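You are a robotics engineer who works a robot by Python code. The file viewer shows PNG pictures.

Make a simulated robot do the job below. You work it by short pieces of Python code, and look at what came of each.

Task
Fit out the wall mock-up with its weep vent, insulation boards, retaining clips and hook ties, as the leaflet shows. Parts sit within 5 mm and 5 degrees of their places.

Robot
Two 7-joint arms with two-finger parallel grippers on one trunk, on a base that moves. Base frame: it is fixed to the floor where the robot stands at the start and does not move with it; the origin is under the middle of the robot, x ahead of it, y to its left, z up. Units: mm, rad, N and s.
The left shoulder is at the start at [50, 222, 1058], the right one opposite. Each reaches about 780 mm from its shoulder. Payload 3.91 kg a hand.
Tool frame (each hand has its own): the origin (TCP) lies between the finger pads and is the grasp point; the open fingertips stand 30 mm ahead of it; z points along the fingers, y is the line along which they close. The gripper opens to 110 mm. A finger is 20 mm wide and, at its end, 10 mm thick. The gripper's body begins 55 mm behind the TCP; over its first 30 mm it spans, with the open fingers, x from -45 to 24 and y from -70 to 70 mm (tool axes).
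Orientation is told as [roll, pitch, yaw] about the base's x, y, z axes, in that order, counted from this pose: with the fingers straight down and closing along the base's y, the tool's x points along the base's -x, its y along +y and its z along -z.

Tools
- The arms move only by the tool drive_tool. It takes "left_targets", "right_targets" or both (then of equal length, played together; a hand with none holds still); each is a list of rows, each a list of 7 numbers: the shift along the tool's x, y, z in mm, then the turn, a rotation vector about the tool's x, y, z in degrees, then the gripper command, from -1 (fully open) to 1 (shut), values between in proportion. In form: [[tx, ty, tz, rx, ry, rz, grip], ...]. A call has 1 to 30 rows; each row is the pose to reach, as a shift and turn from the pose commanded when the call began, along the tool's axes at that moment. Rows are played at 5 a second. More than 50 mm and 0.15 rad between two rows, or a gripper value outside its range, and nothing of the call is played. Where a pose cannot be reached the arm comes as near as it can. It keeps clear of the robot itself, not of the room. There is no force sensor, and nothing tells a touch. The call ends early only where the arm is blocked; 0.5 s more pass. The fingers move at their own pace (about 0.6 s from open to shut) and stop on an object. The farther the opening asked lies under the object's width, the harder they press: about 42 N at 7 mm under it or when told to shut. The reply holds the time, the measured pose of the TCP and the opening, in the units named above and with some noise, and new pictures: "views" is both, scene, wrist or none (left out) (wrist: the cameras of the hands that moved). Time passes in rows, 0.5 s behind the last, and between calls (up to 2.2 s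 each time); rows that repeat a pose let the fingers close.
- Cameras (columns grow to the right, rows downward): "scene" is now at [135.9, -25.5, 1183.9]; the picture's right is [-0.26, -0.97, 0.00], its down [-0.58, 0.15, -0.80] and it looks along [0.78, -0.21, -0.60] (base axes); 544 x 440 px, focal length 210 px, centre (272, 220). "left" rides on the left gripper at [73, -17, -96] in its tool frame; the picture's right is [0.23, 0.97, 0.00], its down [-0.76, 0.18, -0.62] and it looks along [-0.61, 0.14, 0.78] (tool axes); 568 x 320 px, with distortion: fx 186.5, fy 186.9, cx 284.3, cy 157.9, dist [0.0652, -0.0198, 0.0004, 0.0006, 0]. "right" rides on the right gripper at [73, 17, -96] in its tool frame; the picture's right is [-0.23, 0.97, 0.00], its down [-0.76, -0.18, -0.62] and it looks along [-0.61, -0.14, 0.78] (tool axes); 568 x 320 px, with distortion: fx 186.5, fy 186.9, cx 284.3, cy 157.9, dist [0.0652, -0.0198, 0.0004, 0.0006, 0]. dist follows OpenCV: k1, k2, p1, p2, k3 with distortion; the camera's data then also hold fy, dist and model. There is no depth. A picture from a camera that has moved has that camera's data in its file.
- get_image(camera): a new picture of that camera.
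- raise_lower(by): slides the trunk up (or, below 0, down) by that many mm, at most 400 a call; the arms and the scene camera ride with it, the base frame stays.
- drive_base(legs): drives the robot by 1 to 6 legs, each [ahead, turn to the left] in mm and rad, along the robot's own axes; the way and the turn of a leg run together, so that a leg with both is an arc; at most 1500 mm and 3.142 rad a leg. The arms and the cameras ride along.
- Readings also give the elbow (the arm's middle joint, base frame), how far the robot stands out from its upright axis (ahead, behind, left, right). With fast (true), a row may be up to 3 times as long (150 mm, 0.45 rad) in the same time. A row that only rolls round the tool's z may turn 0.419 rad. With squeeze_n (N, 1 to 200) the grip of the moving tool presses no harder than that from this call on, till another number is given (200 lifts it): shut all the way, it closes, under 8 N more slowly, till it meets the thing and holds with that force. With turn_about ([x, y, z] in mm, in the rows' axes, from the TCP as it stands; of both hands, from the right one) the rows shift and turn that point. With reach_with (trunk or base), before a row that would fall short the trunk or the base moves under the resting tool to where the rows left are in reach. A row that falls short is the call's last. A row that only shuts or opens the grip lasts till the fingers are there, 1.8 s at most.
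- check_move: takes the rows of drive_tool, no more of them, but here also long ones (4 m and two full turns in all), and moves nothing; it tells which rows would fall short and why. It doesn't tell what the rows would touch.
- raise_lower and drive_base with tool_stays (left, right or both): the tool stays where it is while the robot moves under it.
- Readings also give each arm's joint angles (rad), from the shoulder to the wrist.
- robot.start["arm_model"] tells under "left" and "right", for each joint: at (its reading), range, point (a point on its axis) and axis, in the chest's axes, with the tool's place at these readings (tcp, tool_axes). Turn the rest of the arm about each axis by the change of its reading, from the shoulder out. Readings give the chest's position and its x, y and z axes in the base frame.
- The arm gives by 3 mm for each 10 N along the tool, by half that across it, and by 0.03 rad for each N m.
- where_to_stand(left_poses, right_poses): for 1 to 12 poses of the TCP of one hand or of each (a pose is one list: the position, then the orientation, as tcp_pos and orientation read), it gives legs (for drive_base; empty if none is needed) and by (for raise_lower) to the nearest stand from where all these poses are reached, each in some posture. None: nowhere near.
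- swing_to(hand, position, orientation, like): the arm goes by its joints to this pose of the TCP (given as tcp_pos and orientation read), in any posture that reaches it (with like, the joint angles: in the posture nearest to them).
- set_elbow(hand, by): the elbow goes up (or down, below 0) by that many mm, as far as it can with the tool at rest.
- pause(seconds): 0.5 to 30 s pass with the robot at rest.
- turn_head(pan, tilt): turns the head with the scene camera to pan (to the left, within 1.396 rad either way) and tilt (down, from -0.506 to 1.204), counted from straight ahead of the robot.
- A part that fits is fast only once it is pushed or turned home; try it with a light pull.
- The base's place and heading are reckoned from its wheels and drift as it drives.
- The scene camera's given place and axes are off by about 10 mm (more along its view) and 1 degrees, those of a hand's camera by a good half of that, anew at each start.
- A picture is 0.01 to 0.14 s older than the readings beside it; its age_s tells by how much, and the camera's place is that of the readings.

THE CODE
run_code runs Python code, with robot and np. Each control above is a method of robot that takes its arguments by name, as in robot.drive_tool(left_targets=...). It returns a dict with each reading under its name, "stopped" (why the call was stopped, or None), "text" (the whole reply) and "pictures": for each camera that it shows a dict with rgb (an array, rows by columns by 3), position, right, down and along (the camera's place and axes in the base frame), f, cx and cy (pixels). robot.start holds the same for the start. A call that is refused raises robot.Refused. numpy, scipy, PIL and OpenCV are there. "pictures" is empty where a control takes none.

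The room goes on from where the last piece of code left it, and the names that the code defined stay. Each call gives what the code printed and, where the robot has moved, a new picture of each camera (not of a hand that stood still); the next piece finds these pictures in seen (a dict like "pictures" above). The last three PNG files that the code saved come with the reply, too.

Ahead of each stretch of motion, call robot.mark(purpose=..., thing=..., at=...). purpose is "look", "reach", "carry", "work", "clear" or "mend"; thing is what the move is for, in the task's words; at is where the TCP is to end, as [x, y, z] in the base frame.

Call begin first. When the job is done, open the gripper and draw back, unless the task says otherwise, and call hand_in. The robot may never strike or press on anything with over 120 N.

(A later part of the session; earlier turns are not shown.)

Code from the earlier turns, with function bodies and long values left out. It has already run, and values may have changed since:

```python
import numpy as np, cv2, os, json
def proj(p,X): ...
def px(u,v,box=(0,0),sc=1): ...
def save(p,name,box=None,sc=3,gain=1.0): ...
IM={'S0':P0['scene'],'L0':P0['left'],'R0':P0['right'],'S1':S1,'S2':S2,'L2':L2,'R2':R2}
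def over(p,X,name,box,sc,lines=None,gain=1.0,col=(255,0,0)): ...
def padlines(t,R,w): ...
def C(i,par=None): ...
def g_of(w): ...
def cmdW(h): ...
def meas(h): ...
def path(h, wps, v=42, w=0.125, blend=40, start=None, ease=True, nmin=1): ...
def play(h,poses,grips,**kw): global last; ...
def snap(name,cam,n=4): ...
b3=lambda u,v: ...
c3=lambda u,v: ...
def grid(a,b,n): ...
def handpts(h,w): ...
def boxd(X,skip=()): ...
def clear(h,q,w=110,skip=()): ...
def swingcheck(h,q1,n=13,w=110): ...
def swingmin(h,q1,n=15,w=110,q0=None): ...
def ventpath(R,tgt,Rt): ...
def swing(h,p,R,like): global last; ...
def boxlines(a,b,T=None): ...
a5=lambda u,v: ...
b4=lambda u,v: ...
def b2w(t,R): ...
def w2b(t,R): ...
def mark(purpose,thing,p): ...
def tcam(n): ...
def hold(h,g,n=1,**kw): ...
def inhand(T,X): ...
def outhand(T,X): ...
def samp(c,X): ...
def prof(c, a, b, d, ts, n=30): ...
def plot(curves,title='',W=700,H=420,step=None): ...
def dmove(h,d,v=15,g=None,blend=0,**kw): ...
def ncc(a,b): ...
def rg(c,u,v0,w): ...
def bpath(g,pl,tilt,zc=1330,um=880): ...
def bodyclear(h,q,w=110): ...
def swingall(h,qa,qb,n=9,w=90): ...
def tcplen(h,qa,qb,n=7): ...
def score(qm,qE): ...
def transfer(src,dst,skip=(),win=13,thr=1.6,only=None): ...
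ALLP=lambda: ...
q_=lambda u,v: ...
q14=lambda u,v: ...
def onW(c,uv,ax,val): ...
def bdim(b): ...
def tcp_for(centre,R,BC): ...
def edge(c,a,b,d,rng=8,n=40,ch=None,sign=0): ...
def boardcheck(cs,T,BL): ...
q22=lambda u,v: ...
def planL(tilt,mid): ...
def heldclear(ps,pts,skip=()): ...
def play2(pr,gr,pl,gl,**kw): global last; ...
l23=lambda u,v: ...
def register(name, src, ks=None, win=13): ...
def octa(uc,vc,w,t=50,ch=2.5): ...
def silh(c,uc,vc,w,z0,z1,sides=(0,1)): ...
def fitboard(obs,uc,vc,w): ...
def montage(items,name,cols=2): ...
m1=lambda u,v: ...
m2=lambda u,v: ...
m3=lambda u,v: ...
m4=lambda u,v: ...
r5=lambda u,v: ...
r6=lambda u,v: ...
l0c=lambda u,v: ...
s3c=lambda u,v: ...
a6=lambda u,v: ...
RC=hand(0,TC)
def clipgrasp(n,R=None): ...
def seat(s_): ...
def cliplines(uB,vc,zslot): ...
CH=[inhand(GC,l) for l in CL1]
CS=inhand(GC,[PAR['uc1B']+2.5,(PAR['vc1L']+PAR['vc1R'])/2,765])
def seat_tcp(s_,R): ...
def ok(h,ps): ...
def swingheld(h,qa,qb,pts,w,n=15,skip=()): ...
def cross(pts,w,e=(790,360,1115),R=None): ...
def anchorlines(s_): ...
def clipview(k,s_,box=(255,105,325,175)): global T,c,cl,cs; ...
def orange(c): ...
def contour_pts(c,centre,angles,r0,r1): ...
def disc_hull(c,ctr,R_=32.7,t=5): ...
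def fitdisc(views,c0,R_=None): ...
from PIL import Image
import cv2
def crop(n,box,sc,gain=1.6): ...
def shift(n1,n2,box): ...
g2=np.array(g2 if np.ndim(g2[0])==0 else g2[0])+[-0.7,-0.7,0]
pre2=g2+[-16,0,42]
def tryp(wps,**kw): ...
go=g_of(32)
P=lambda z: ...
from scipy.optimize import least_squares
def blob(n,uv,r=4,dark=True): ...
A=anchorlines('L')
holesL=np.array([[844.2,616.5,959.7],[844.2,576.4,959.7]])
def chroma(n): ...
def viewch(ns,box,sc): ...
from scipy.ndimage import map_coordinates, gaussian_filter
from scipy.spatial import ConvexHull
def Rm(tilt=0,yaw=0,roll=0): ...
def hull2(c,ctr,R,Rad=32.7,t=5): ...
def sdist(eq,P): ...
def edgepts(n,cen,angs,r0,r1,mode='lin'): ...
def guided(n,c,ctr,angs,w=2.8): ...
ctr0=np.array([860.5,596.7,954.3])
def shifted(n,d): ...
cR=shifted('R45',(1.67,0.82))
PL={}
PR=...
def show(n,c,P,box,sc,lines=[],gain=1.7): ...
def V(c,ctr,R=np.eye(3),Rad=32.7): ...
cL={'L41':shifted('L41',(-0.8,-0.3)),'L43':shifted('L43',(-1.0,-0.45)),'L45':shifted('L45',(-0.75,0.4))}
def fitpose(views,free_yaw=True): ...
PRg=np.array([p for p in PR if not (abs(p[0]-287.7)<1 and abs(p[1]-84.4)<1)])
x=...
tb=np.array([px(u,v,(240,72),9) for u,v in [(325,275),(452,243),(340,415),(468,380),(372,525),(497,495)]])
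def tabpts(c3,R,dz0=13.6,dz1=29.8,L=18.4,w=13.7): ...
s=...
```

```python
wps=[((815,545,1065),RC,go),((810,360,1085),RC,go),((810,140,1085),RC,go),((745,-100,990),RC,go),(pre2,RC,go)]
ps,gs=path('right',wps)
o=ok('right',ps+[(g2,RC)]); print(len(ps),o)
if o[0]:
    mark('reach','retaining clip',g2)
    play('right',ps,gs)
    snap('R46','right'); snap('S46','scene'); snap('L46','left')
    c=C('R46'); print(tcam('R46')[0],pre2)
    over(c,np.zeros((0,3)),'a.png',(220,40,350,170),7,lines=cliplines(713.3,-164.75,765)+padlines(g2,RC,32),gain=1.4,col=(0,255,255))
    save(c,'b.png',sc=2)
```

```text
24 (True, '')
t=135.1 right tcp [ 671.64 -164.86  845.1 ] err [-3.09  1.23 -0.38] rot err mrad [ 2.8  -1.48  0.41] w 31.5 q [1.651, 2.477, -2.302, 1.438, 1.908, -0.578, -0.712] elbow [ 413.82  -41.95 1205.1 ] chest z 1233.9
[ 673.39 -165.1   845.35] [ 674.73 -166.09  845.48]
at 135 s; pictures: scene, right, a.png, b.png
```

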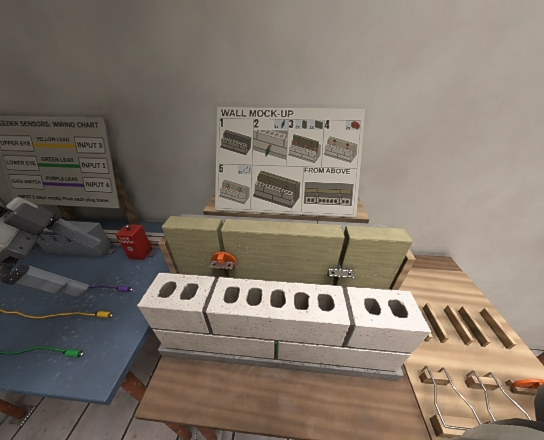

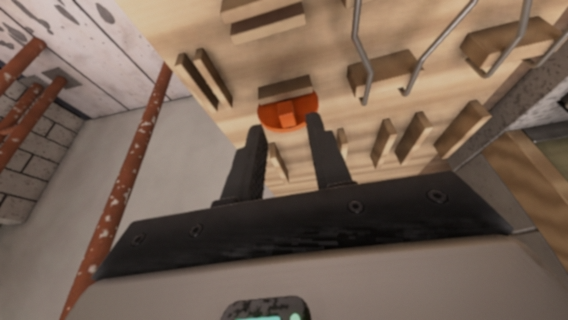

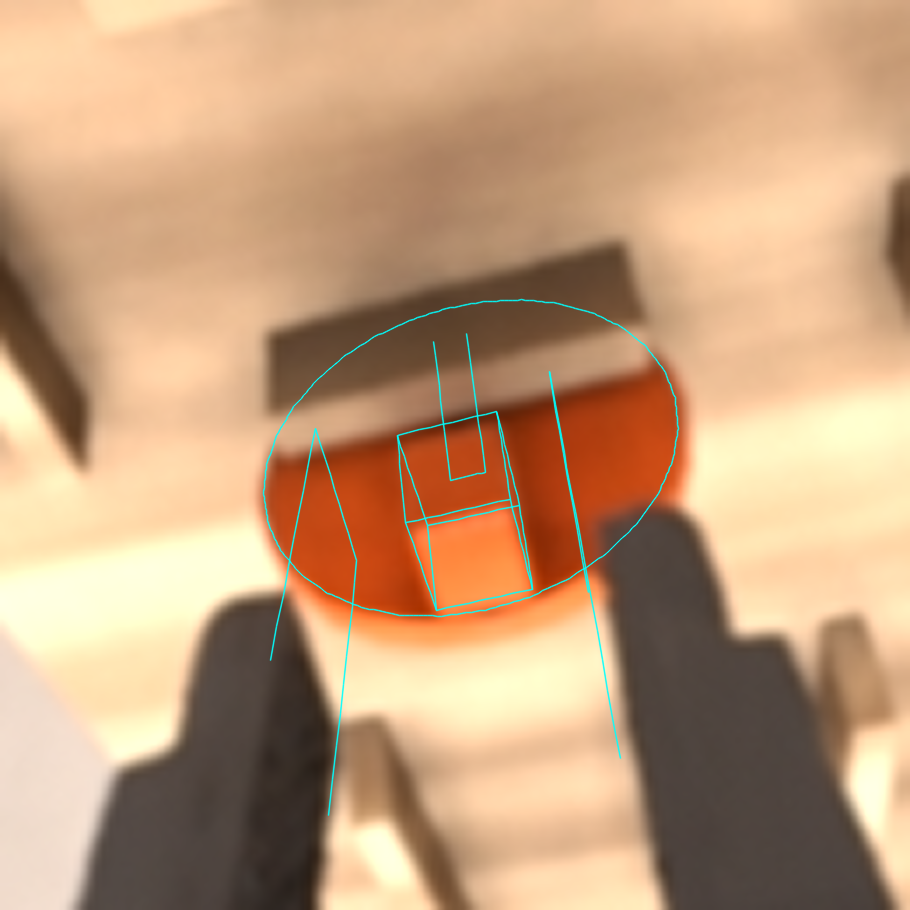

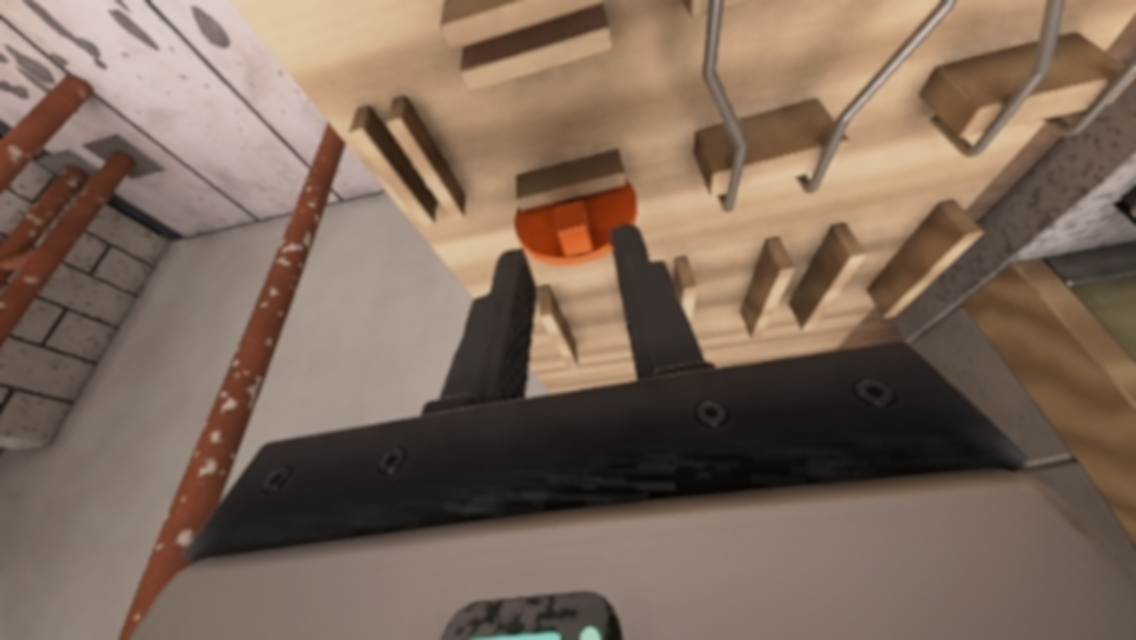

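```python
print(clipgrasp(1),tcam('R35')[0],tcam('R36')[0],tcam('R37')[0])
g2b=g2+[0.3,-0.2,0]
ps,gs=path('right',[(g2b,RC,g_of(28))],v=16)
print(len(ps),ok('right',ps))
mark('reach','retaining clip',g2b)
play('right',ps,gs)
snap('R47','right'); print(tcam('R47')[0])
b=(235,80,335,175)
Image.fromarray(np.hstack([crop(n,b,6,1.3) for n in ['R36','R47']])).save('a.png')
print(shift('R36','R47',(268,115,305,160)))
```

```text
[ 611.03 -165.19  803.48] [ 594.78 -164.27  845.52] [ 612.86 -165.23  803.38] [ 611.63 -164.33  803.52]
5 (True, '')
t=136.3 right tcp [ 691.5  -165.99  804.  ] err [0.48 0.3  0.52] rot err mrad [ 2.8  -1.48  0.41] w 29.0 q [1.819, 2.414, -2.424, 1.295, 1.888, -0.559, -0.738] elbow [ 437.27  -42.22 1167.6 ] chest z 1233.9
[ 691.87 -165.53  803.13]
[0.62 1.86]
at 136 s; pictures: scene, right, a.png
```

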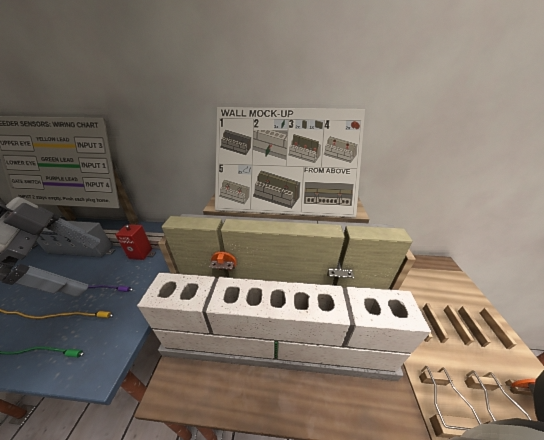

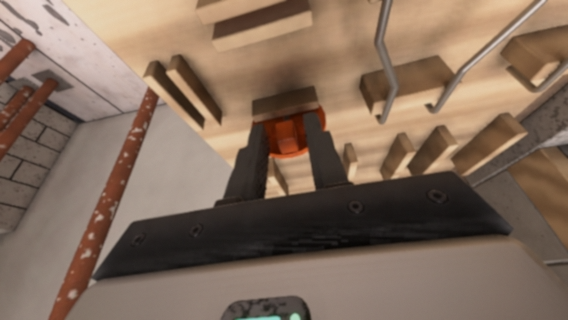

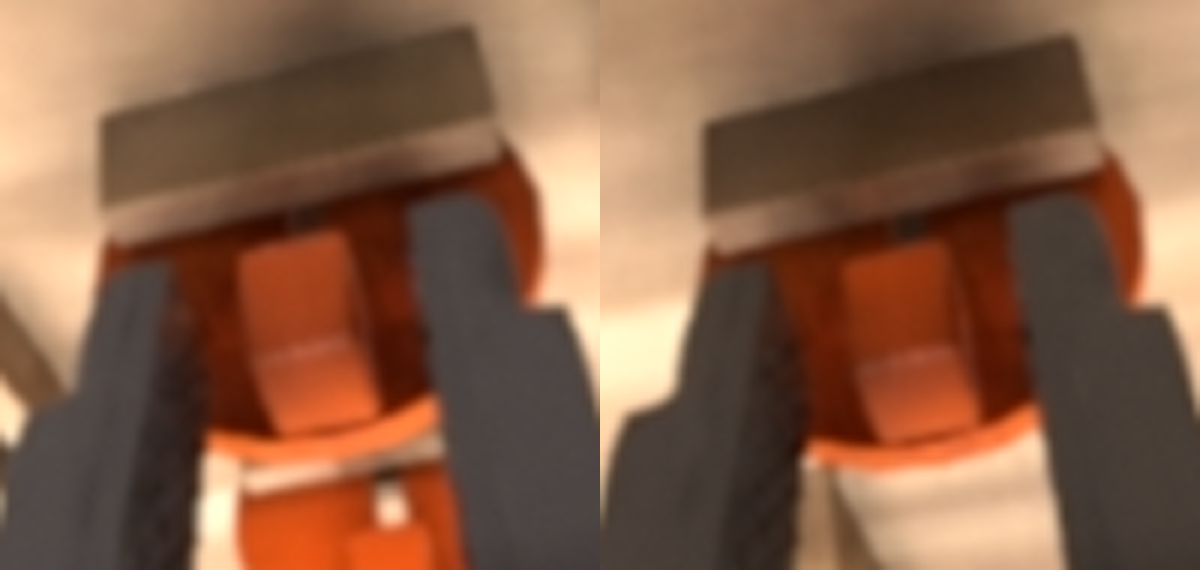

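```python
for n in ['R38','R39','R40']: print(n,tcam(n)[0])
p0,_=cmdW('right')
hov=np.array([836.0,293.1,1049.0])
wps=[(p0+[0,0,48],RC,1.0,22),((735,-105,985),RC,1.0),((805,120,1075),RC,1.0),((822,250,1066),RC,1.0),(hov,RC,1.0,22)]
ps,gs=path('right',wps)
o=ok('right',ps+[(hov+[2,0,-28],RC),(hov+[2,0,-56],RC)]); print(len(ps),o)
pts=np.vstack(CH)
print(heldclear(ps[3:],pts,skip=('clips',)))
mark('reach','retaining clip',p0)
hold('right',1.0,1,squeeze_n=45)
snap('R48','right'); print(tcam('R48')[0])
Image.fromarray(np.hstack([crop(n,b,6,1.3) for n in ['R37','R48']])).save('a.png')
```

```text
R38 [ 834.5   597.65 1049.01]
R39 [ 837.19  596.76 1020.89]
R40 [ 837.9   596.81 1001.84]
19 (True, '')
[(61, 'ties'), (92, 'ties'), (125, 'ties'), (150, 'ties'), (161, 'brick'), (126, 'brick'), (92, 'brick'), (63, 'leaf'), (44, 'leaf'), (35, 'leaf'), (29, 'leaf'), (23, 'leaf'), (18, 'leaf'), (12, 'leaf'), (7, 'leaf'), (5, 'leaf')]
t=136.9 right tcp [ 691.31 -166.04  804.1 ] err [0.28 0.25 0.62] rot err mrad [ 2.8  -1.48  1.41] w 12.6 q [1.819, 2.414, -2.424, 1.295, 1.888, -0.559, -0.738] elbow [ 437.27  -42.22 1167.6 ] chest z 1233.9
[ 691.68 -165.69  803.3 ]
at 137 s; pictures: scene, right, a.png
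```

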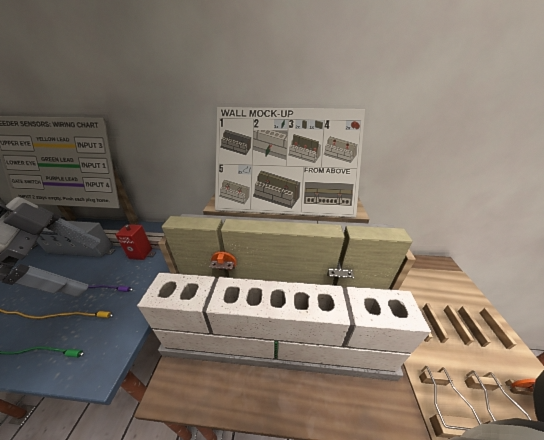

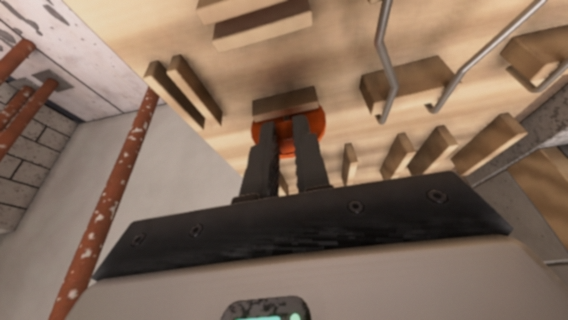

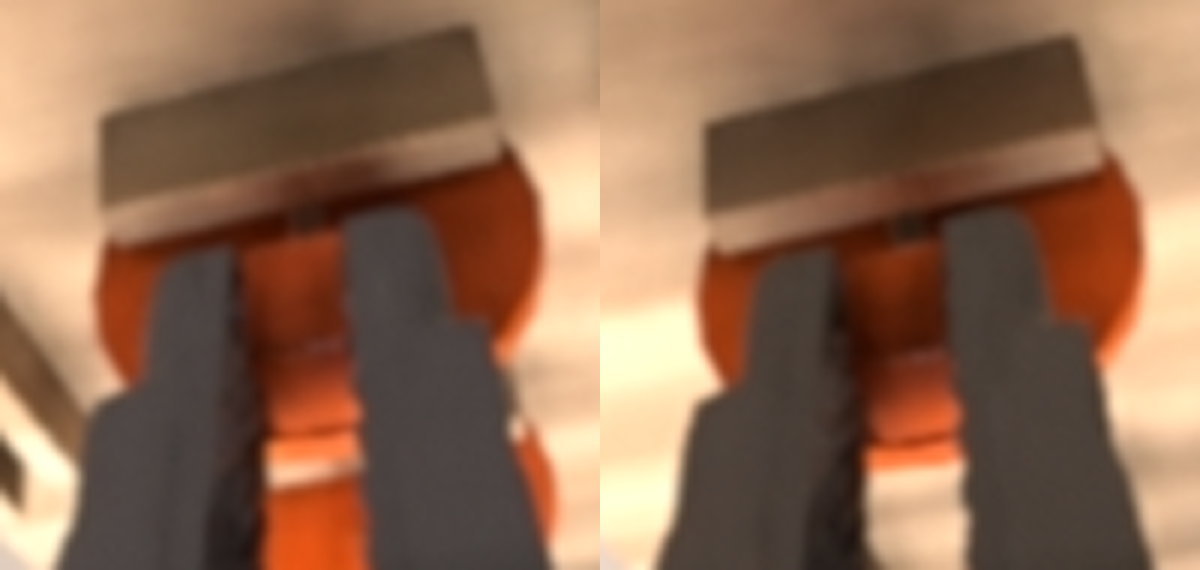

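```python
hov=np.array([834.0,293.1,1049.0])
wps=[(p0+[0,0,48],RC,1.0,22),((735,-105,985),RC,1.0),((800,120,1075),RC,1.0),((818,250,1066),RC,1.0),(hov,RC,1.0,22)]
ps,gs=path('right',wps)
o=ok('right',ps); print(len(ps),o)
if o[0]:
    mark('carry','retaining clip',np.array([837.5,293.1,1001.5]))
    play('right',ps,gs)
    snap('R49','right'); snap('S49','scene'); snap('L49','left')
    register('L49','L23'); register('S49','S16')
    T=tcam('R49'); print(T[0])
    AR=anchorlines('R'); CLn=[outhand(T,x) for x in CH]
    over(C('R49'),np.zeros((0,3)),'a.png',(235,45,335,165),8,lines=AR+CLn,gain=1.5,col=(0,255,255))
    over(C('L49'),np.zeros((0,3)),'b.png',(200,130,260,195),14,lines=AR+CLn,gain=1.5,col=(0,255,255))
    over(C('S49'),np.zeros((0,3)),'c.png',(310,225,380,295),12,lines=AR+CLn,gain=1.3,col=(0,255,255))
```

```text
19 (True, '')
t=141.1 right tcp [ 834.17  292.75 1048.4 ] err [ 0.17 -0.35 -0.6 ] rot err mrad [ 2.8  -1.48  0.41] w 12.6 q [0.517, 1.372, -0.478, 2.335, 1.114, -1.651, 1.356] elbow [ 694.36   13.73 1184.2 ] chest z 1233.8
L49 registered on 10 of 24 mean shift px [-0.47  0.88] corr [ 0.84  0.42 -1.33  1.01  1.59 -0.51]
S49 registered on 13 of 32 mean shift px [0.14 0.12] corr [ 0.39  0.49  0.04 -0.17  0.27 -0.03]
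[ 833.94  293.27 1047.77]
at 141 s; pictures: scene, right, a.png, b.png, c.png
```

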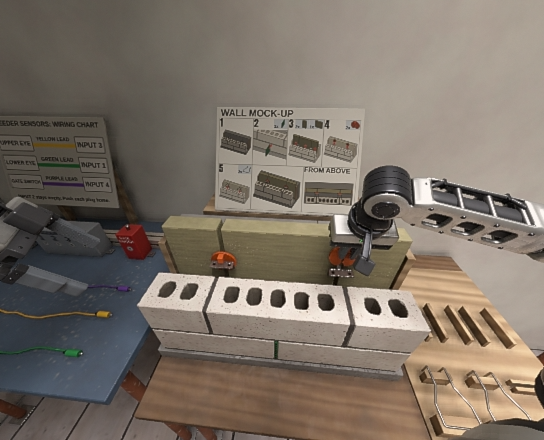

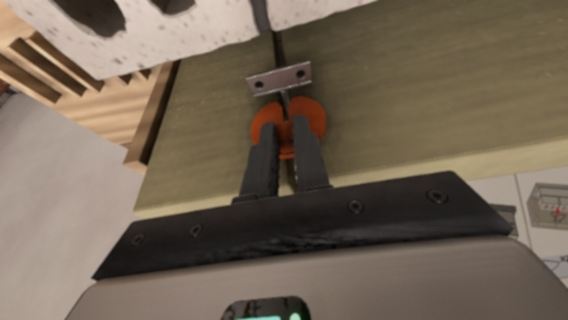

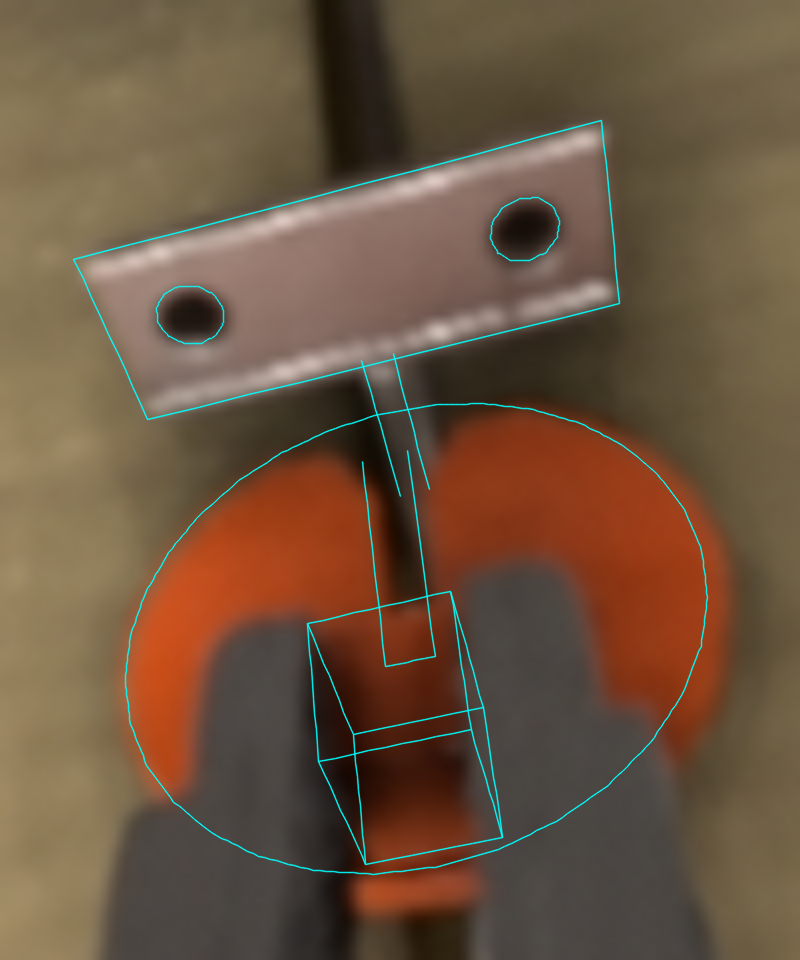

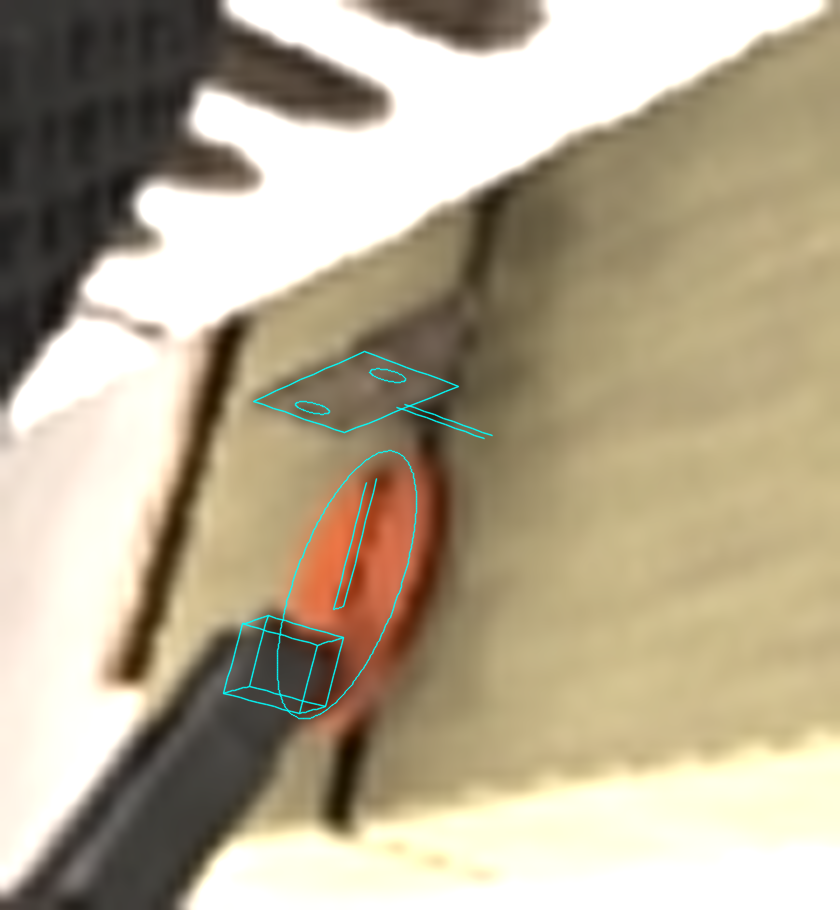

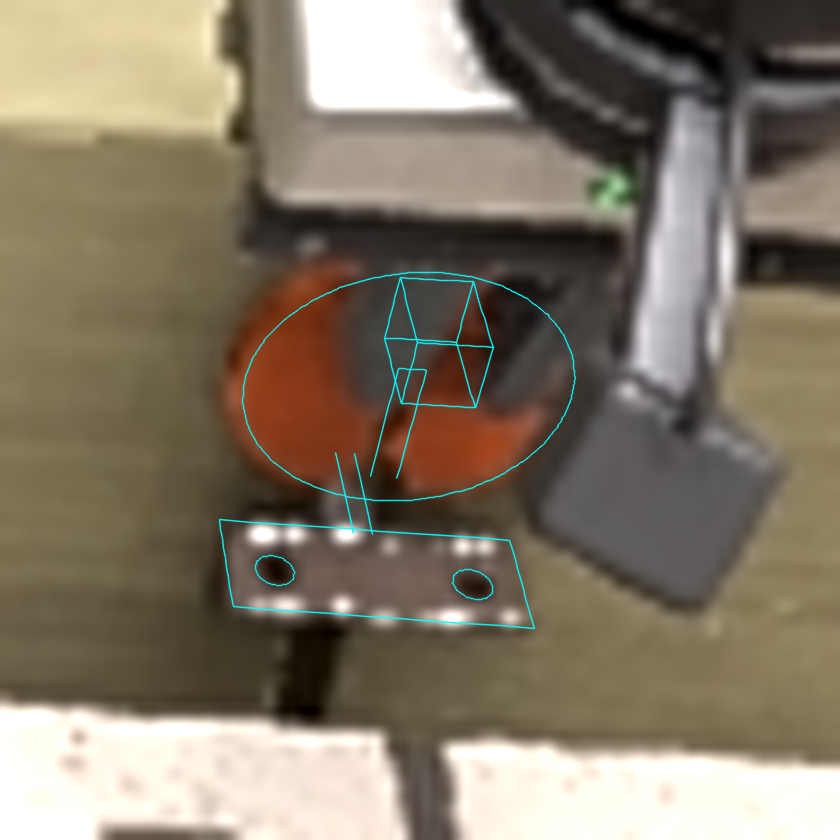

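```python
T=tcam('R49'); cdisc=outhand(T,CH[0]).mean(0)+[2.5,0,0]; print(cdisc, outhand(T,CS[None]))
holesR=np.array([[844.2,313.3,959.7],[844.2,273.2,959.7]])
c=C('R49'); pr=proj(c,holesR); ob=np.array([blob('R49',p) for p in pr]); print(ob-pr)
cR=shifted('R49',(ob-pr).mean(0))
PR=guided('R49',cR,cdisc,list(range(-85,20,5))+list(range(-200,-120,5))+[84,88,92,96,100],w=4.5)
PLl=guided('L49',C('L49'),cdisc,list(range(-70,100,6))+list(range(-160,-95,8)),w=3.2)
PS=guided('S49',C('S49'),cdisc,list(range(30,85,6))+list(range(115,230,6)),w=3)
def fitc(views,c0,sg=(5,5,5,3,3)):
    def f(x):
        R=Rm(x[3],x[4]); r=[]
        for k,(c,P,wt) in enumerate(views):
            eq,_=hull2(c,x[:3],R); r+=list(wt*(sdist(eq,P)-x[5+k]))
        r+=list((x[:5]-np.r_[c0,0,0])/sg)+[(d-0.8)/0.3 for d in x[5:]]
        return np.array(r)
    s=least_squares(f,np.r_[c0,0,0,[0.8]*len(views)],loss='soft_l1',f_scale=0.4)
    return s.x
x=fitc([(cR,PR,1),(C('L49'),PLl,1),(C('S49'),PS,0.7)],cdisc); print(x.round(2))
print(fitc([(cR,PR,1)],cdisc).round(2))
R=Rm(x[3],x[4])
ims=[show('R49',cR,PR,(240,80,340,170),6,[V(cR,x[:3],R)]),show('L49',C('L49'),PLl,(205,145,250,190),12,[V(C('L49'),x[:3],R)],gain=1.2),show('S49',C('S49'),PS,(320,238,365,283),12,[V(C('S49'),x[:3],R)],gain=1.3)]
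Image.fromarray(np.hstack(ims)).save('a.png')
```

```text
[ 857.5   293.92 1003.15] [[ 857.54  292.98 1009.14]]
[[ 0.02 -0.14]
 [ 0.27  0.14]]
[ 857.94  293.62 1004.01   -2.15    0.95    0.64    0.24    0.48]
[ 859.03  293.67 1003.03   -1.72    0.3     0.78]
at 141 s; pictures: a.png
```

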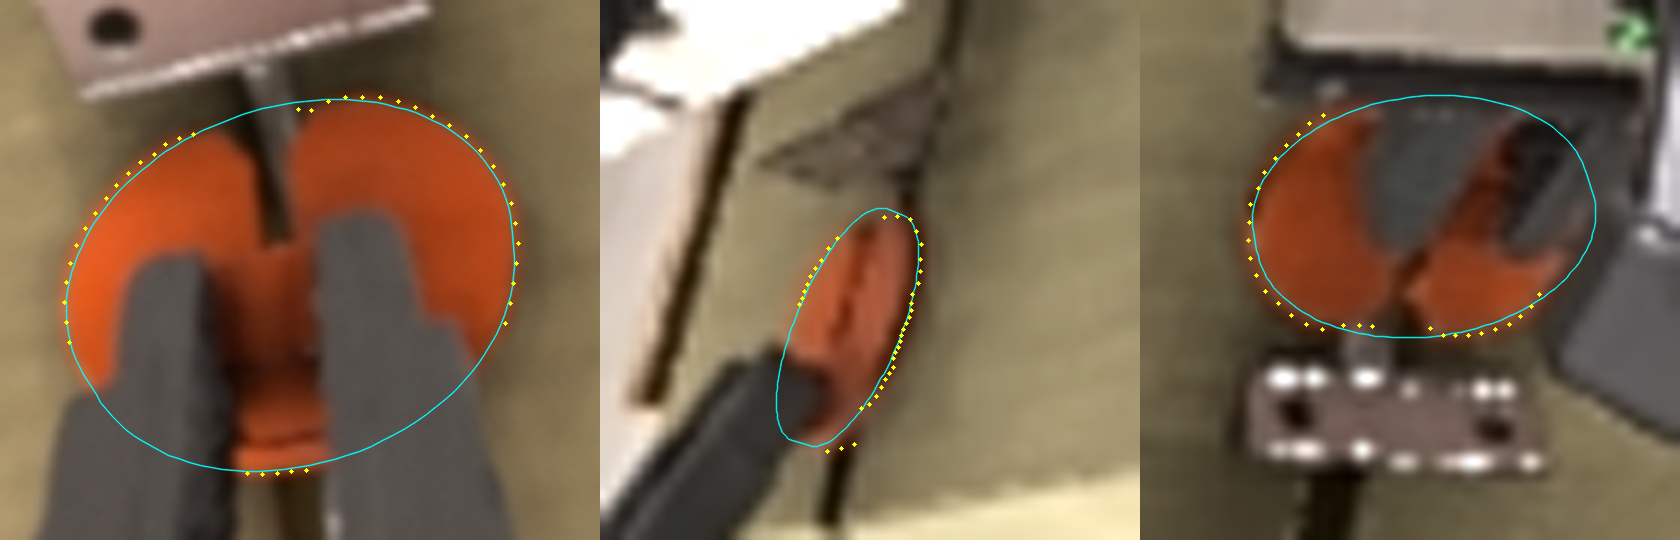

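```python
p0,_=cmdW('right')
a=np.array([p0[0]+2.6,p0[1]-0.5,p0[2]-5]); m=np.array([a[0],a[1],p0[2]-23])
mark('carry','retaining clip',np.array([a[0],a[1],1000]))
play('right',[(a,RC),((a+m)/2,RC),(m,RC)],[1,1,1])
e=meas('right')[0]-m
if e[2]<2.2 and abs(e[0])<2.5:
    P=lambda z: np.array([a[0],a[1],z])
    mark('work','retaining clip',P(1000))
    play('right',[(P(z),RC) for z in (1017,1008,1001,996,992.5)],[1]*5)
snap('R50','right'); snap('S50','scene'); snap('L50','left')
register('L50','L23'); register('S50','S16')
T=tcam('R50'); print(T[0])
CLn=[outhand(T,x) for x in CH]
over(C('R50'),np.zeros((0,3)),'a.png',(235,75,335,175),8,lines=AR+CLn,gain=1.5,col=(0,255,255))
over(C('L50'),np.zeros((0,3)),'b.png',(200,130,260,195),14,lines=AR+CLn,gain=1.3,col=(0,255,255))
```

```text
t=142.0 right tcp [ 836.57  293.04 1025.3 ] err [-0.03  0.44 -0.7 ] rot err mrad [-0.93  0.52 -3.02] w 12.6 q [0.464, 1.368, -0.513, 2.316, 1.049, -1.588, 1.36] elbow [ 692.93   12.03 1176.8 ] chest z 1233.8
t=143.2 right tcp [ 837.1   292.97 1002.3 ] err [0.5  0.37 9.8 ] rot err mrad [  1.84 -14.48  -2.93] w 12.6 q [0.401, 1.358, -0.553, 2.306, 0.96, -1.524, 1.381] elbow [ 690.97   13.3  1174.4 ] chest z 1235.1
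L50 registered on 10 of 24 mean shift px [-0.4   0.32] corr [ 1.84 -0.4  -1.72 -0.36  1.3  -0.87]
S50 registered on 13 of 32 mean shift px [0.08 0.1 ] corr [ 0.57  0.23 -0.39  0.25  0.21  0.05]
[ 837.47  292.21 1001.34]
at 143 s; pictures: scene, right, a.png, b.png
```

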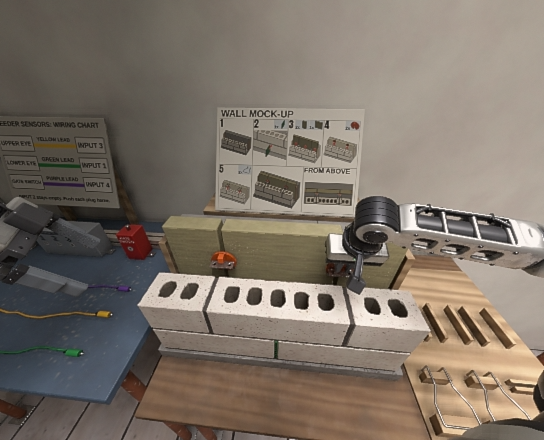

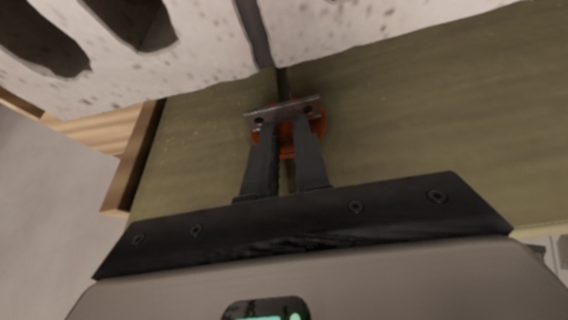

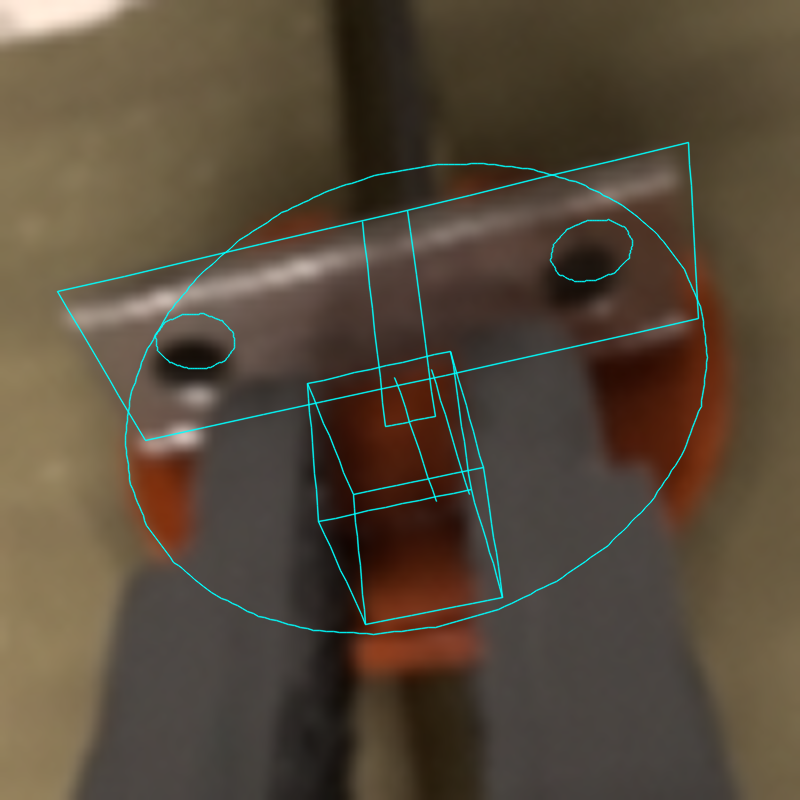

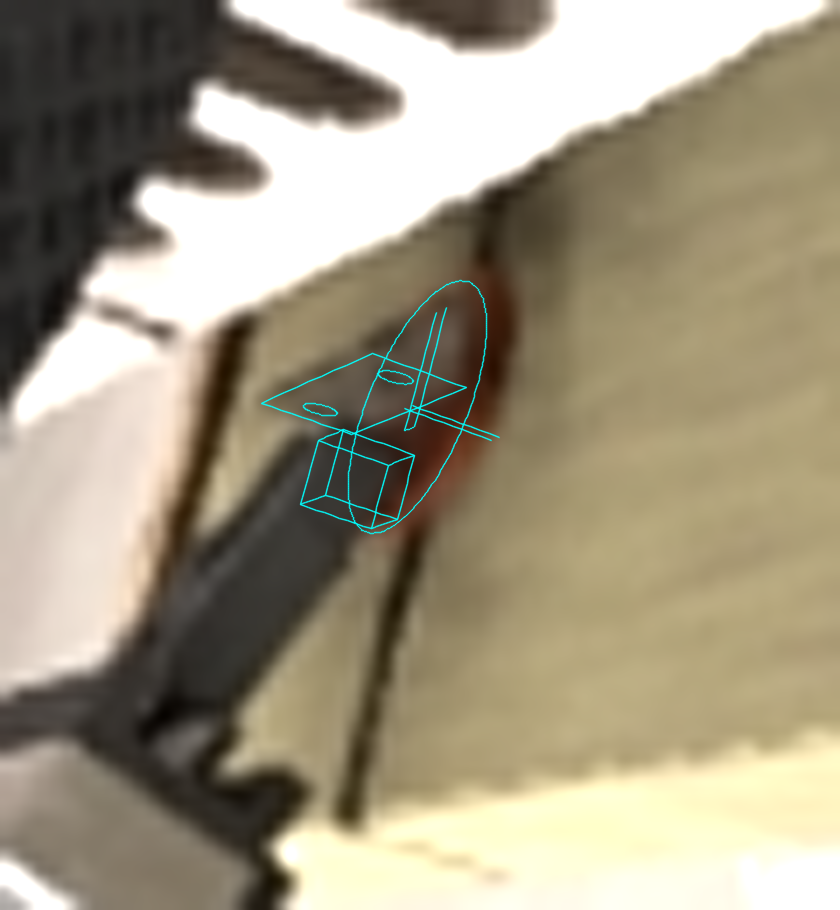

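```python
mark('work','retaining clip',P(1005))
play('right',[(P(1000),RC),(P(1005.3),RC)],[1,1])
snap('R51','right'); snap('L51','left')
print(tcam('R51')[0])
print('plate',shift('R50','R51',(240,88,322,112)))
Image.fromarray(np.hstack([crop(n,(235,80,335,170),5) for n in ['R50','R51','R44']])).save('a.png')
```

```text
t=144.1 right tcp [ 836.4   292.48 1004.7 ] err [-0.2  -0.12 -0.6 ] rot err mrad [ 3.73 -1.49 -1.23] w 12.6 q [0.415, 1.36, -0.545, 2.306, 0.986, -1.538, 1.372] elbow [ 694.28    9.48 1174.7 ] chest z 1233.6
[ 837.99  292.54 1004.91]
plate [-0.54 -3.27]
at 144 s; pictures: scene, right, a.png
```

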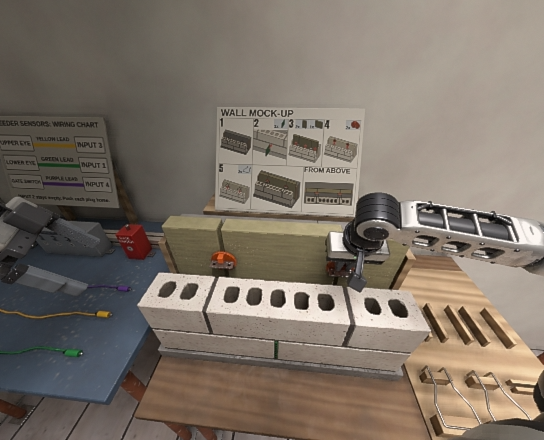

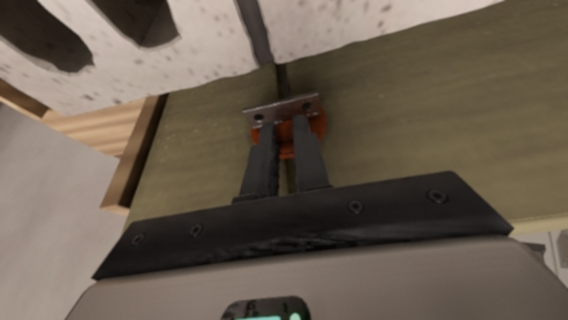

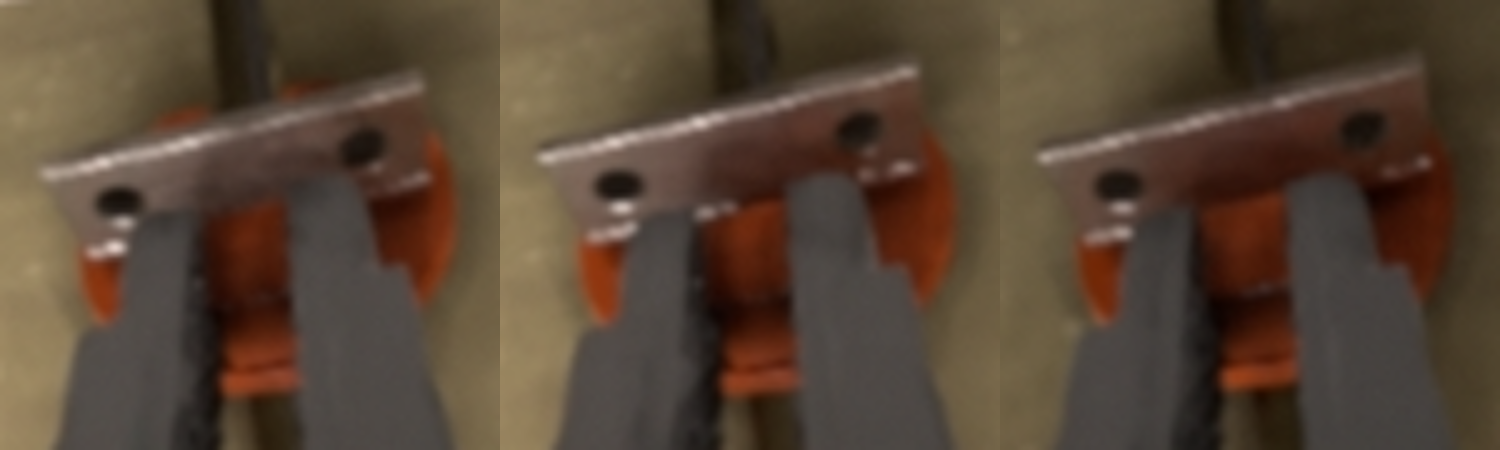

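```python
p0,_=cmdW('right')
P=lambda z: np.array([p0[0]+0.4,p0[1],z])
mark('work','retaining clip',P(1001.5))
play('right',[(P(1000),RC),(P(995.5),RC),(P(995.5),RC),(P(1001),RC)],[1,1,1,1])
e=P(1034)+[-14,0,0]
mark('clear','retaining clip',e)
ps,gs=path('right',[(e,RC,go)],v=14)
play('right',[(P(1001),RC)]*3+ps,[go]*3+list(gs))
snap('L52','left'); snap('R52','right'); snap('S52','scene')
register('L52','L23'); register('S52','S16')
c=C('R52'); pr=proj(c,holesR); ob=np.array([blob('R52',p) for p in pr]); print(ob-pr)
cR=shifted('R52',(ob-pr).mean(0)); c2=np.array([861,293.1,954.5])
PR=guided('R52',cR,c2,list(range(-28,5,4))+list(range(48,124,4))+list(range(148,182,4))+[-135,-130,-125,-80,-75],w=4)
PLl=guided('L52',C('L52'),c2,list(range(-60,100,6))+list(range(120,160,8)),w=3)
x=fitc([(cR,PR,1),(C('L52'),PLl,0.6)],c2,sg=(5,5,2,5,5)); print(x.round(2)); print(fitc([(cR,PR,1)],c2,sg=(5,5,1,5,5)).round(2))
R=Rm(x[3],x[4])
ims=[show('R52',cR,PR,(240,65,340,145),8,[V(cR,x[:3],R)]+[proj(cR,a) for a in AR]),show('L52',C('L52'),PLl,(208,138,248,178),16,[V(C('L52'),x[:3],R)],gain=1.2)]
Image.fromarray(np.hstack(ims)).save('a.png')
```

```text
t=145.3 right tcp [ 836.37  292.99 1002.  ] err [-0.63  0.39  1.  ] rot err mrad [-0.   -4.48 -1.66] w 12.6 q [0.407, 1.358, -0.548, 2.304, 0.974, -1.529, 1.377] elbow [ 692.11   13.68 1172.2 ] chest z 1233.6
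t=147.6 right tcp [ 824.15  292.   1033.3 ] err [ 1.15 -0.6  -0.7 ] rot err mrad [ 0.93 -2.48 -1.3 ] w 31.6 q [0.461, 1.391, -0.494, 2.368, 1.077, -1.606, 1.396] elbow [ 690.19   13.1  1186.6 ] chest z 1233.7
L52 registered on 11 of 24 mean shift px [-0.62  0.67] corr [ 1.49  0.22 -1.47  1.03  1.2  -0.97]
S52 registered on 13 of 32 mean shift px [0.14 0.14] corr [ 0.37  0.67 -0.16 -0.24 -0.01 -0.41]
[[ 0.    0.58]
 [-0.04  1.05]]
[858.6  293.26 956.4    0.27   0.6    0.71   0.46]
[860.31 293.13 954.75   0.35  -0.23   0.93]
at 148 s; pictures: scene, right, a.png
```

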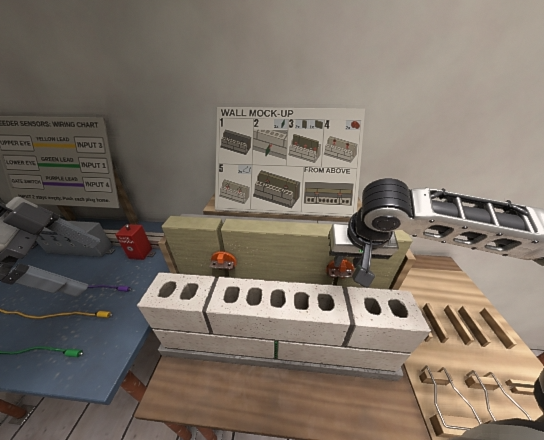

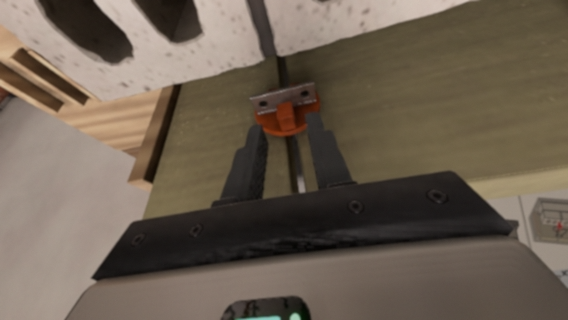

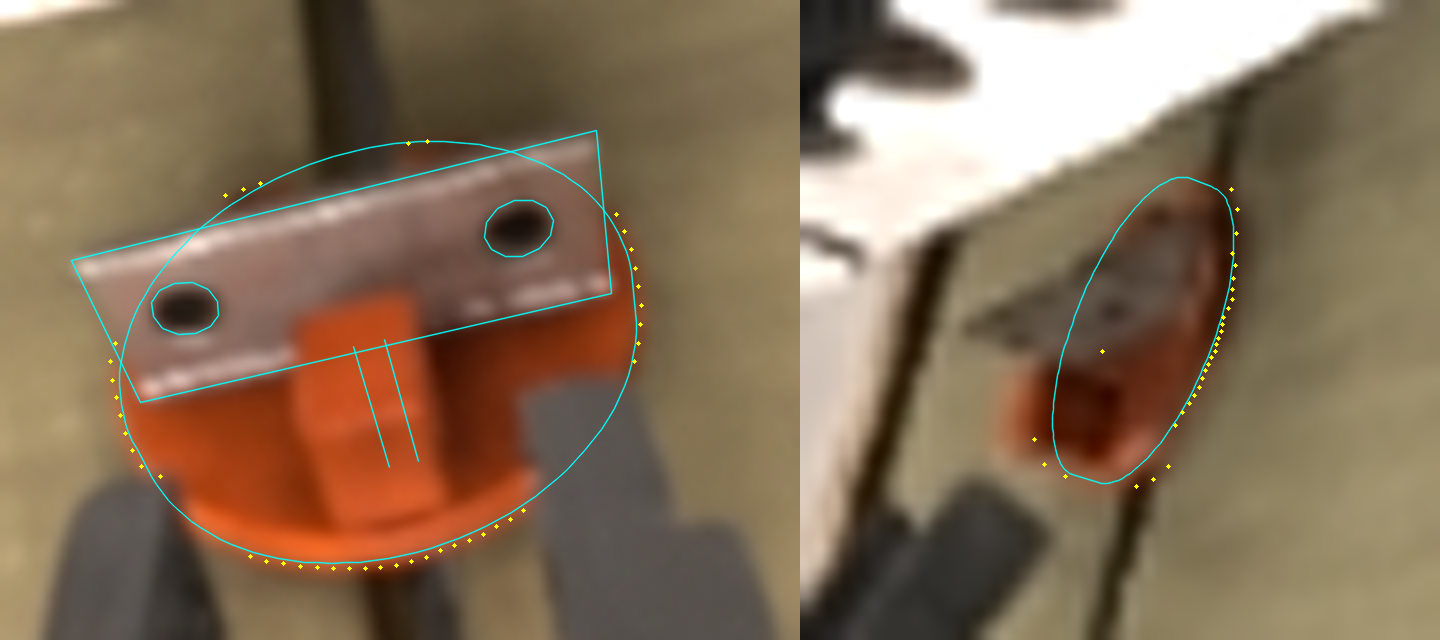

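```python
tc=np.array([690,-10,757.])
res=[]
for n in IM:
    c=C(n); v=tc-c['position']; d=np.linalg.norm(v); uv=proj(c,tc[None])[0]; H,Wd=c['rgb'].shape[:2]
    if v@c['along']/d>0.45 and -60<uv[0]<Wd+60 and -60<uv[1]<H: res.append((round(d),n,uv.round().tolist(),c['position'].round().tolist()))
for r_ in sorted(res)[:28]: print(r_)
ims=[np.clip(IM[n]['rgb']*1.2,0,255).astype(np.uint8) for n in ['R5','R6','R35','R36','R46','R47','R14','R15']]
Image.fromarray(np.vstack([np.hstack(ims[i:i+2]) for i in range(0,8,2)])).save('a.png')
```

```text
(204, 'R47', [522.0, 40.0], [591.0, -150.0, 869.0])
(205, 'R48', [522.0, 40.0], [591.0, -150.0, 869.0])
(238, 'R46', [466.0, 35.0], [573.0, -149.0, 911.0])
(252, 'R36', [453.0, 123.0], [512.0, -150.0, 869.0])
(252, 'R37', [451.0, 123.0], [511.0, -149.0, 869.0])
(285, 'R35', [422.0, 107.0], [494.0, -149.0, 911.0])
(286, 'R6', [565.0, 58.0], [520.0, -223.0, 846.0])
(288, 'R7', [570.0, 56.0], [521.0, -225.0, 846.0])
(331, 'R8', [511.0, -13.0], [513.0, -225.0, 936.0])
(334, 'R5', [489.0, 48.0], [475.0, -221.0, 901.0])
(491, 'R4', [425.0, -51.0], [446.0, -236.0, 1118.0])
(507, 'R12', [-55.0, 179.0], [534.0, 461.0, 863.0])
(518, 'R10', [-37.0, 162.0], [518.0, 461.0, 890.0])
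(518, 'R14', [-24.0, 143.0], [514.0, 450.0, 918.0])
(527, 'R9', [-5.0, 167.0], [488.0, 458.0, 889.0])
(582, 'L0', [160.0, 115.0], [359.0, 173.0, 1199.0])
(656, 'R0', [338.0, 144.0], [343.0, -204.0, 1279.0])
(697, 'S0', [278.0, 227.0], [145.0, 8.0, 1191.0])
(697, 'S1', [341.0, 78.0], [110.0, 25.0, 1142.0])
(746, 'R3', [187.0, -11.0], [641.0, 248.0, 1455.0])
(777, 'S45', [469.0, 391.0], [484.0, 429.0, 1364.0])
(778, 'S38', [469.0, 391.0], [484.0, 429.0, 1365.0])
(778, 'S39', [469.0, 391.0], [484.0, 429.0, 1365.0])
(778, 'S40', [469.0, 390.0], [482.0, 429.0, 1365.0])
(778, 'S41', [468.0, 390.0], [481.0, 428.0, 1365.0])
(778, 'S42', [469.0, 391.0], [484.0, 429.0, 1365.0])
(779, 'S16', [469.0, 391.0], [484.0, 430.0, 1367.0])
(779, 'S17', [469.0, 391.0], [484.0, 429.0, 1367.0])
at 148 s; pictures: a.png
```

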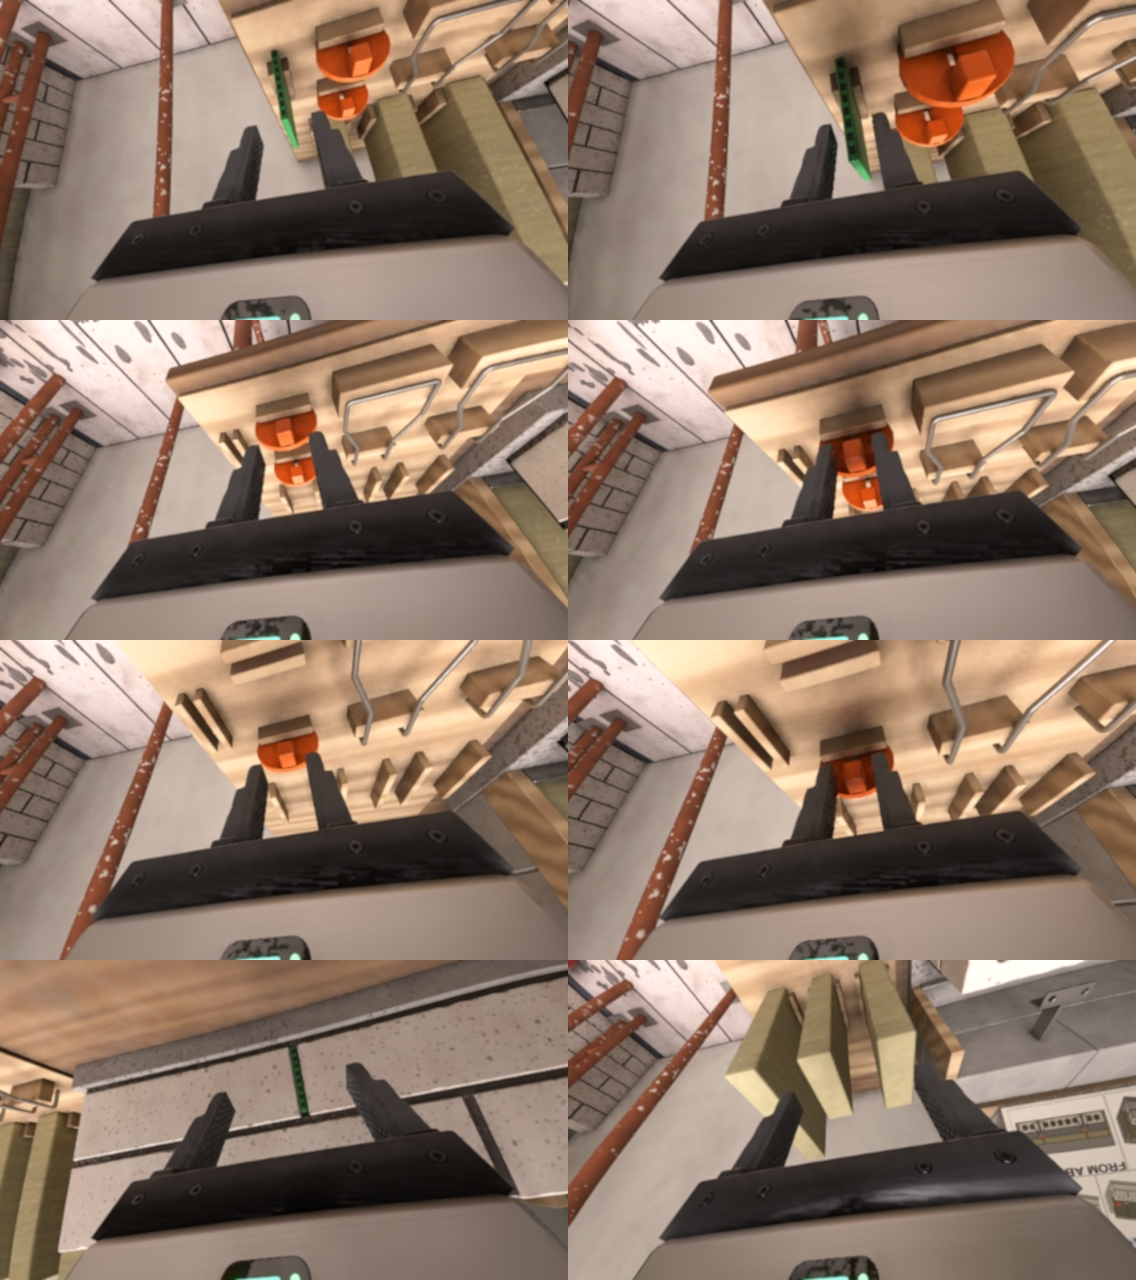

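```python
Image.fromarray(crop('R36',(330,10,568,180),6,1.1)).save('a.png')
Image.fromarray(crop('R47',(345,0,568,135),6,1.1)).save('b.png')
Image.fromarray(crop('S52',(410,355,544,440),10,1.1)).save('c.png')
```

```text
at 148 s; pictures: a.png, b.png, c.png
```

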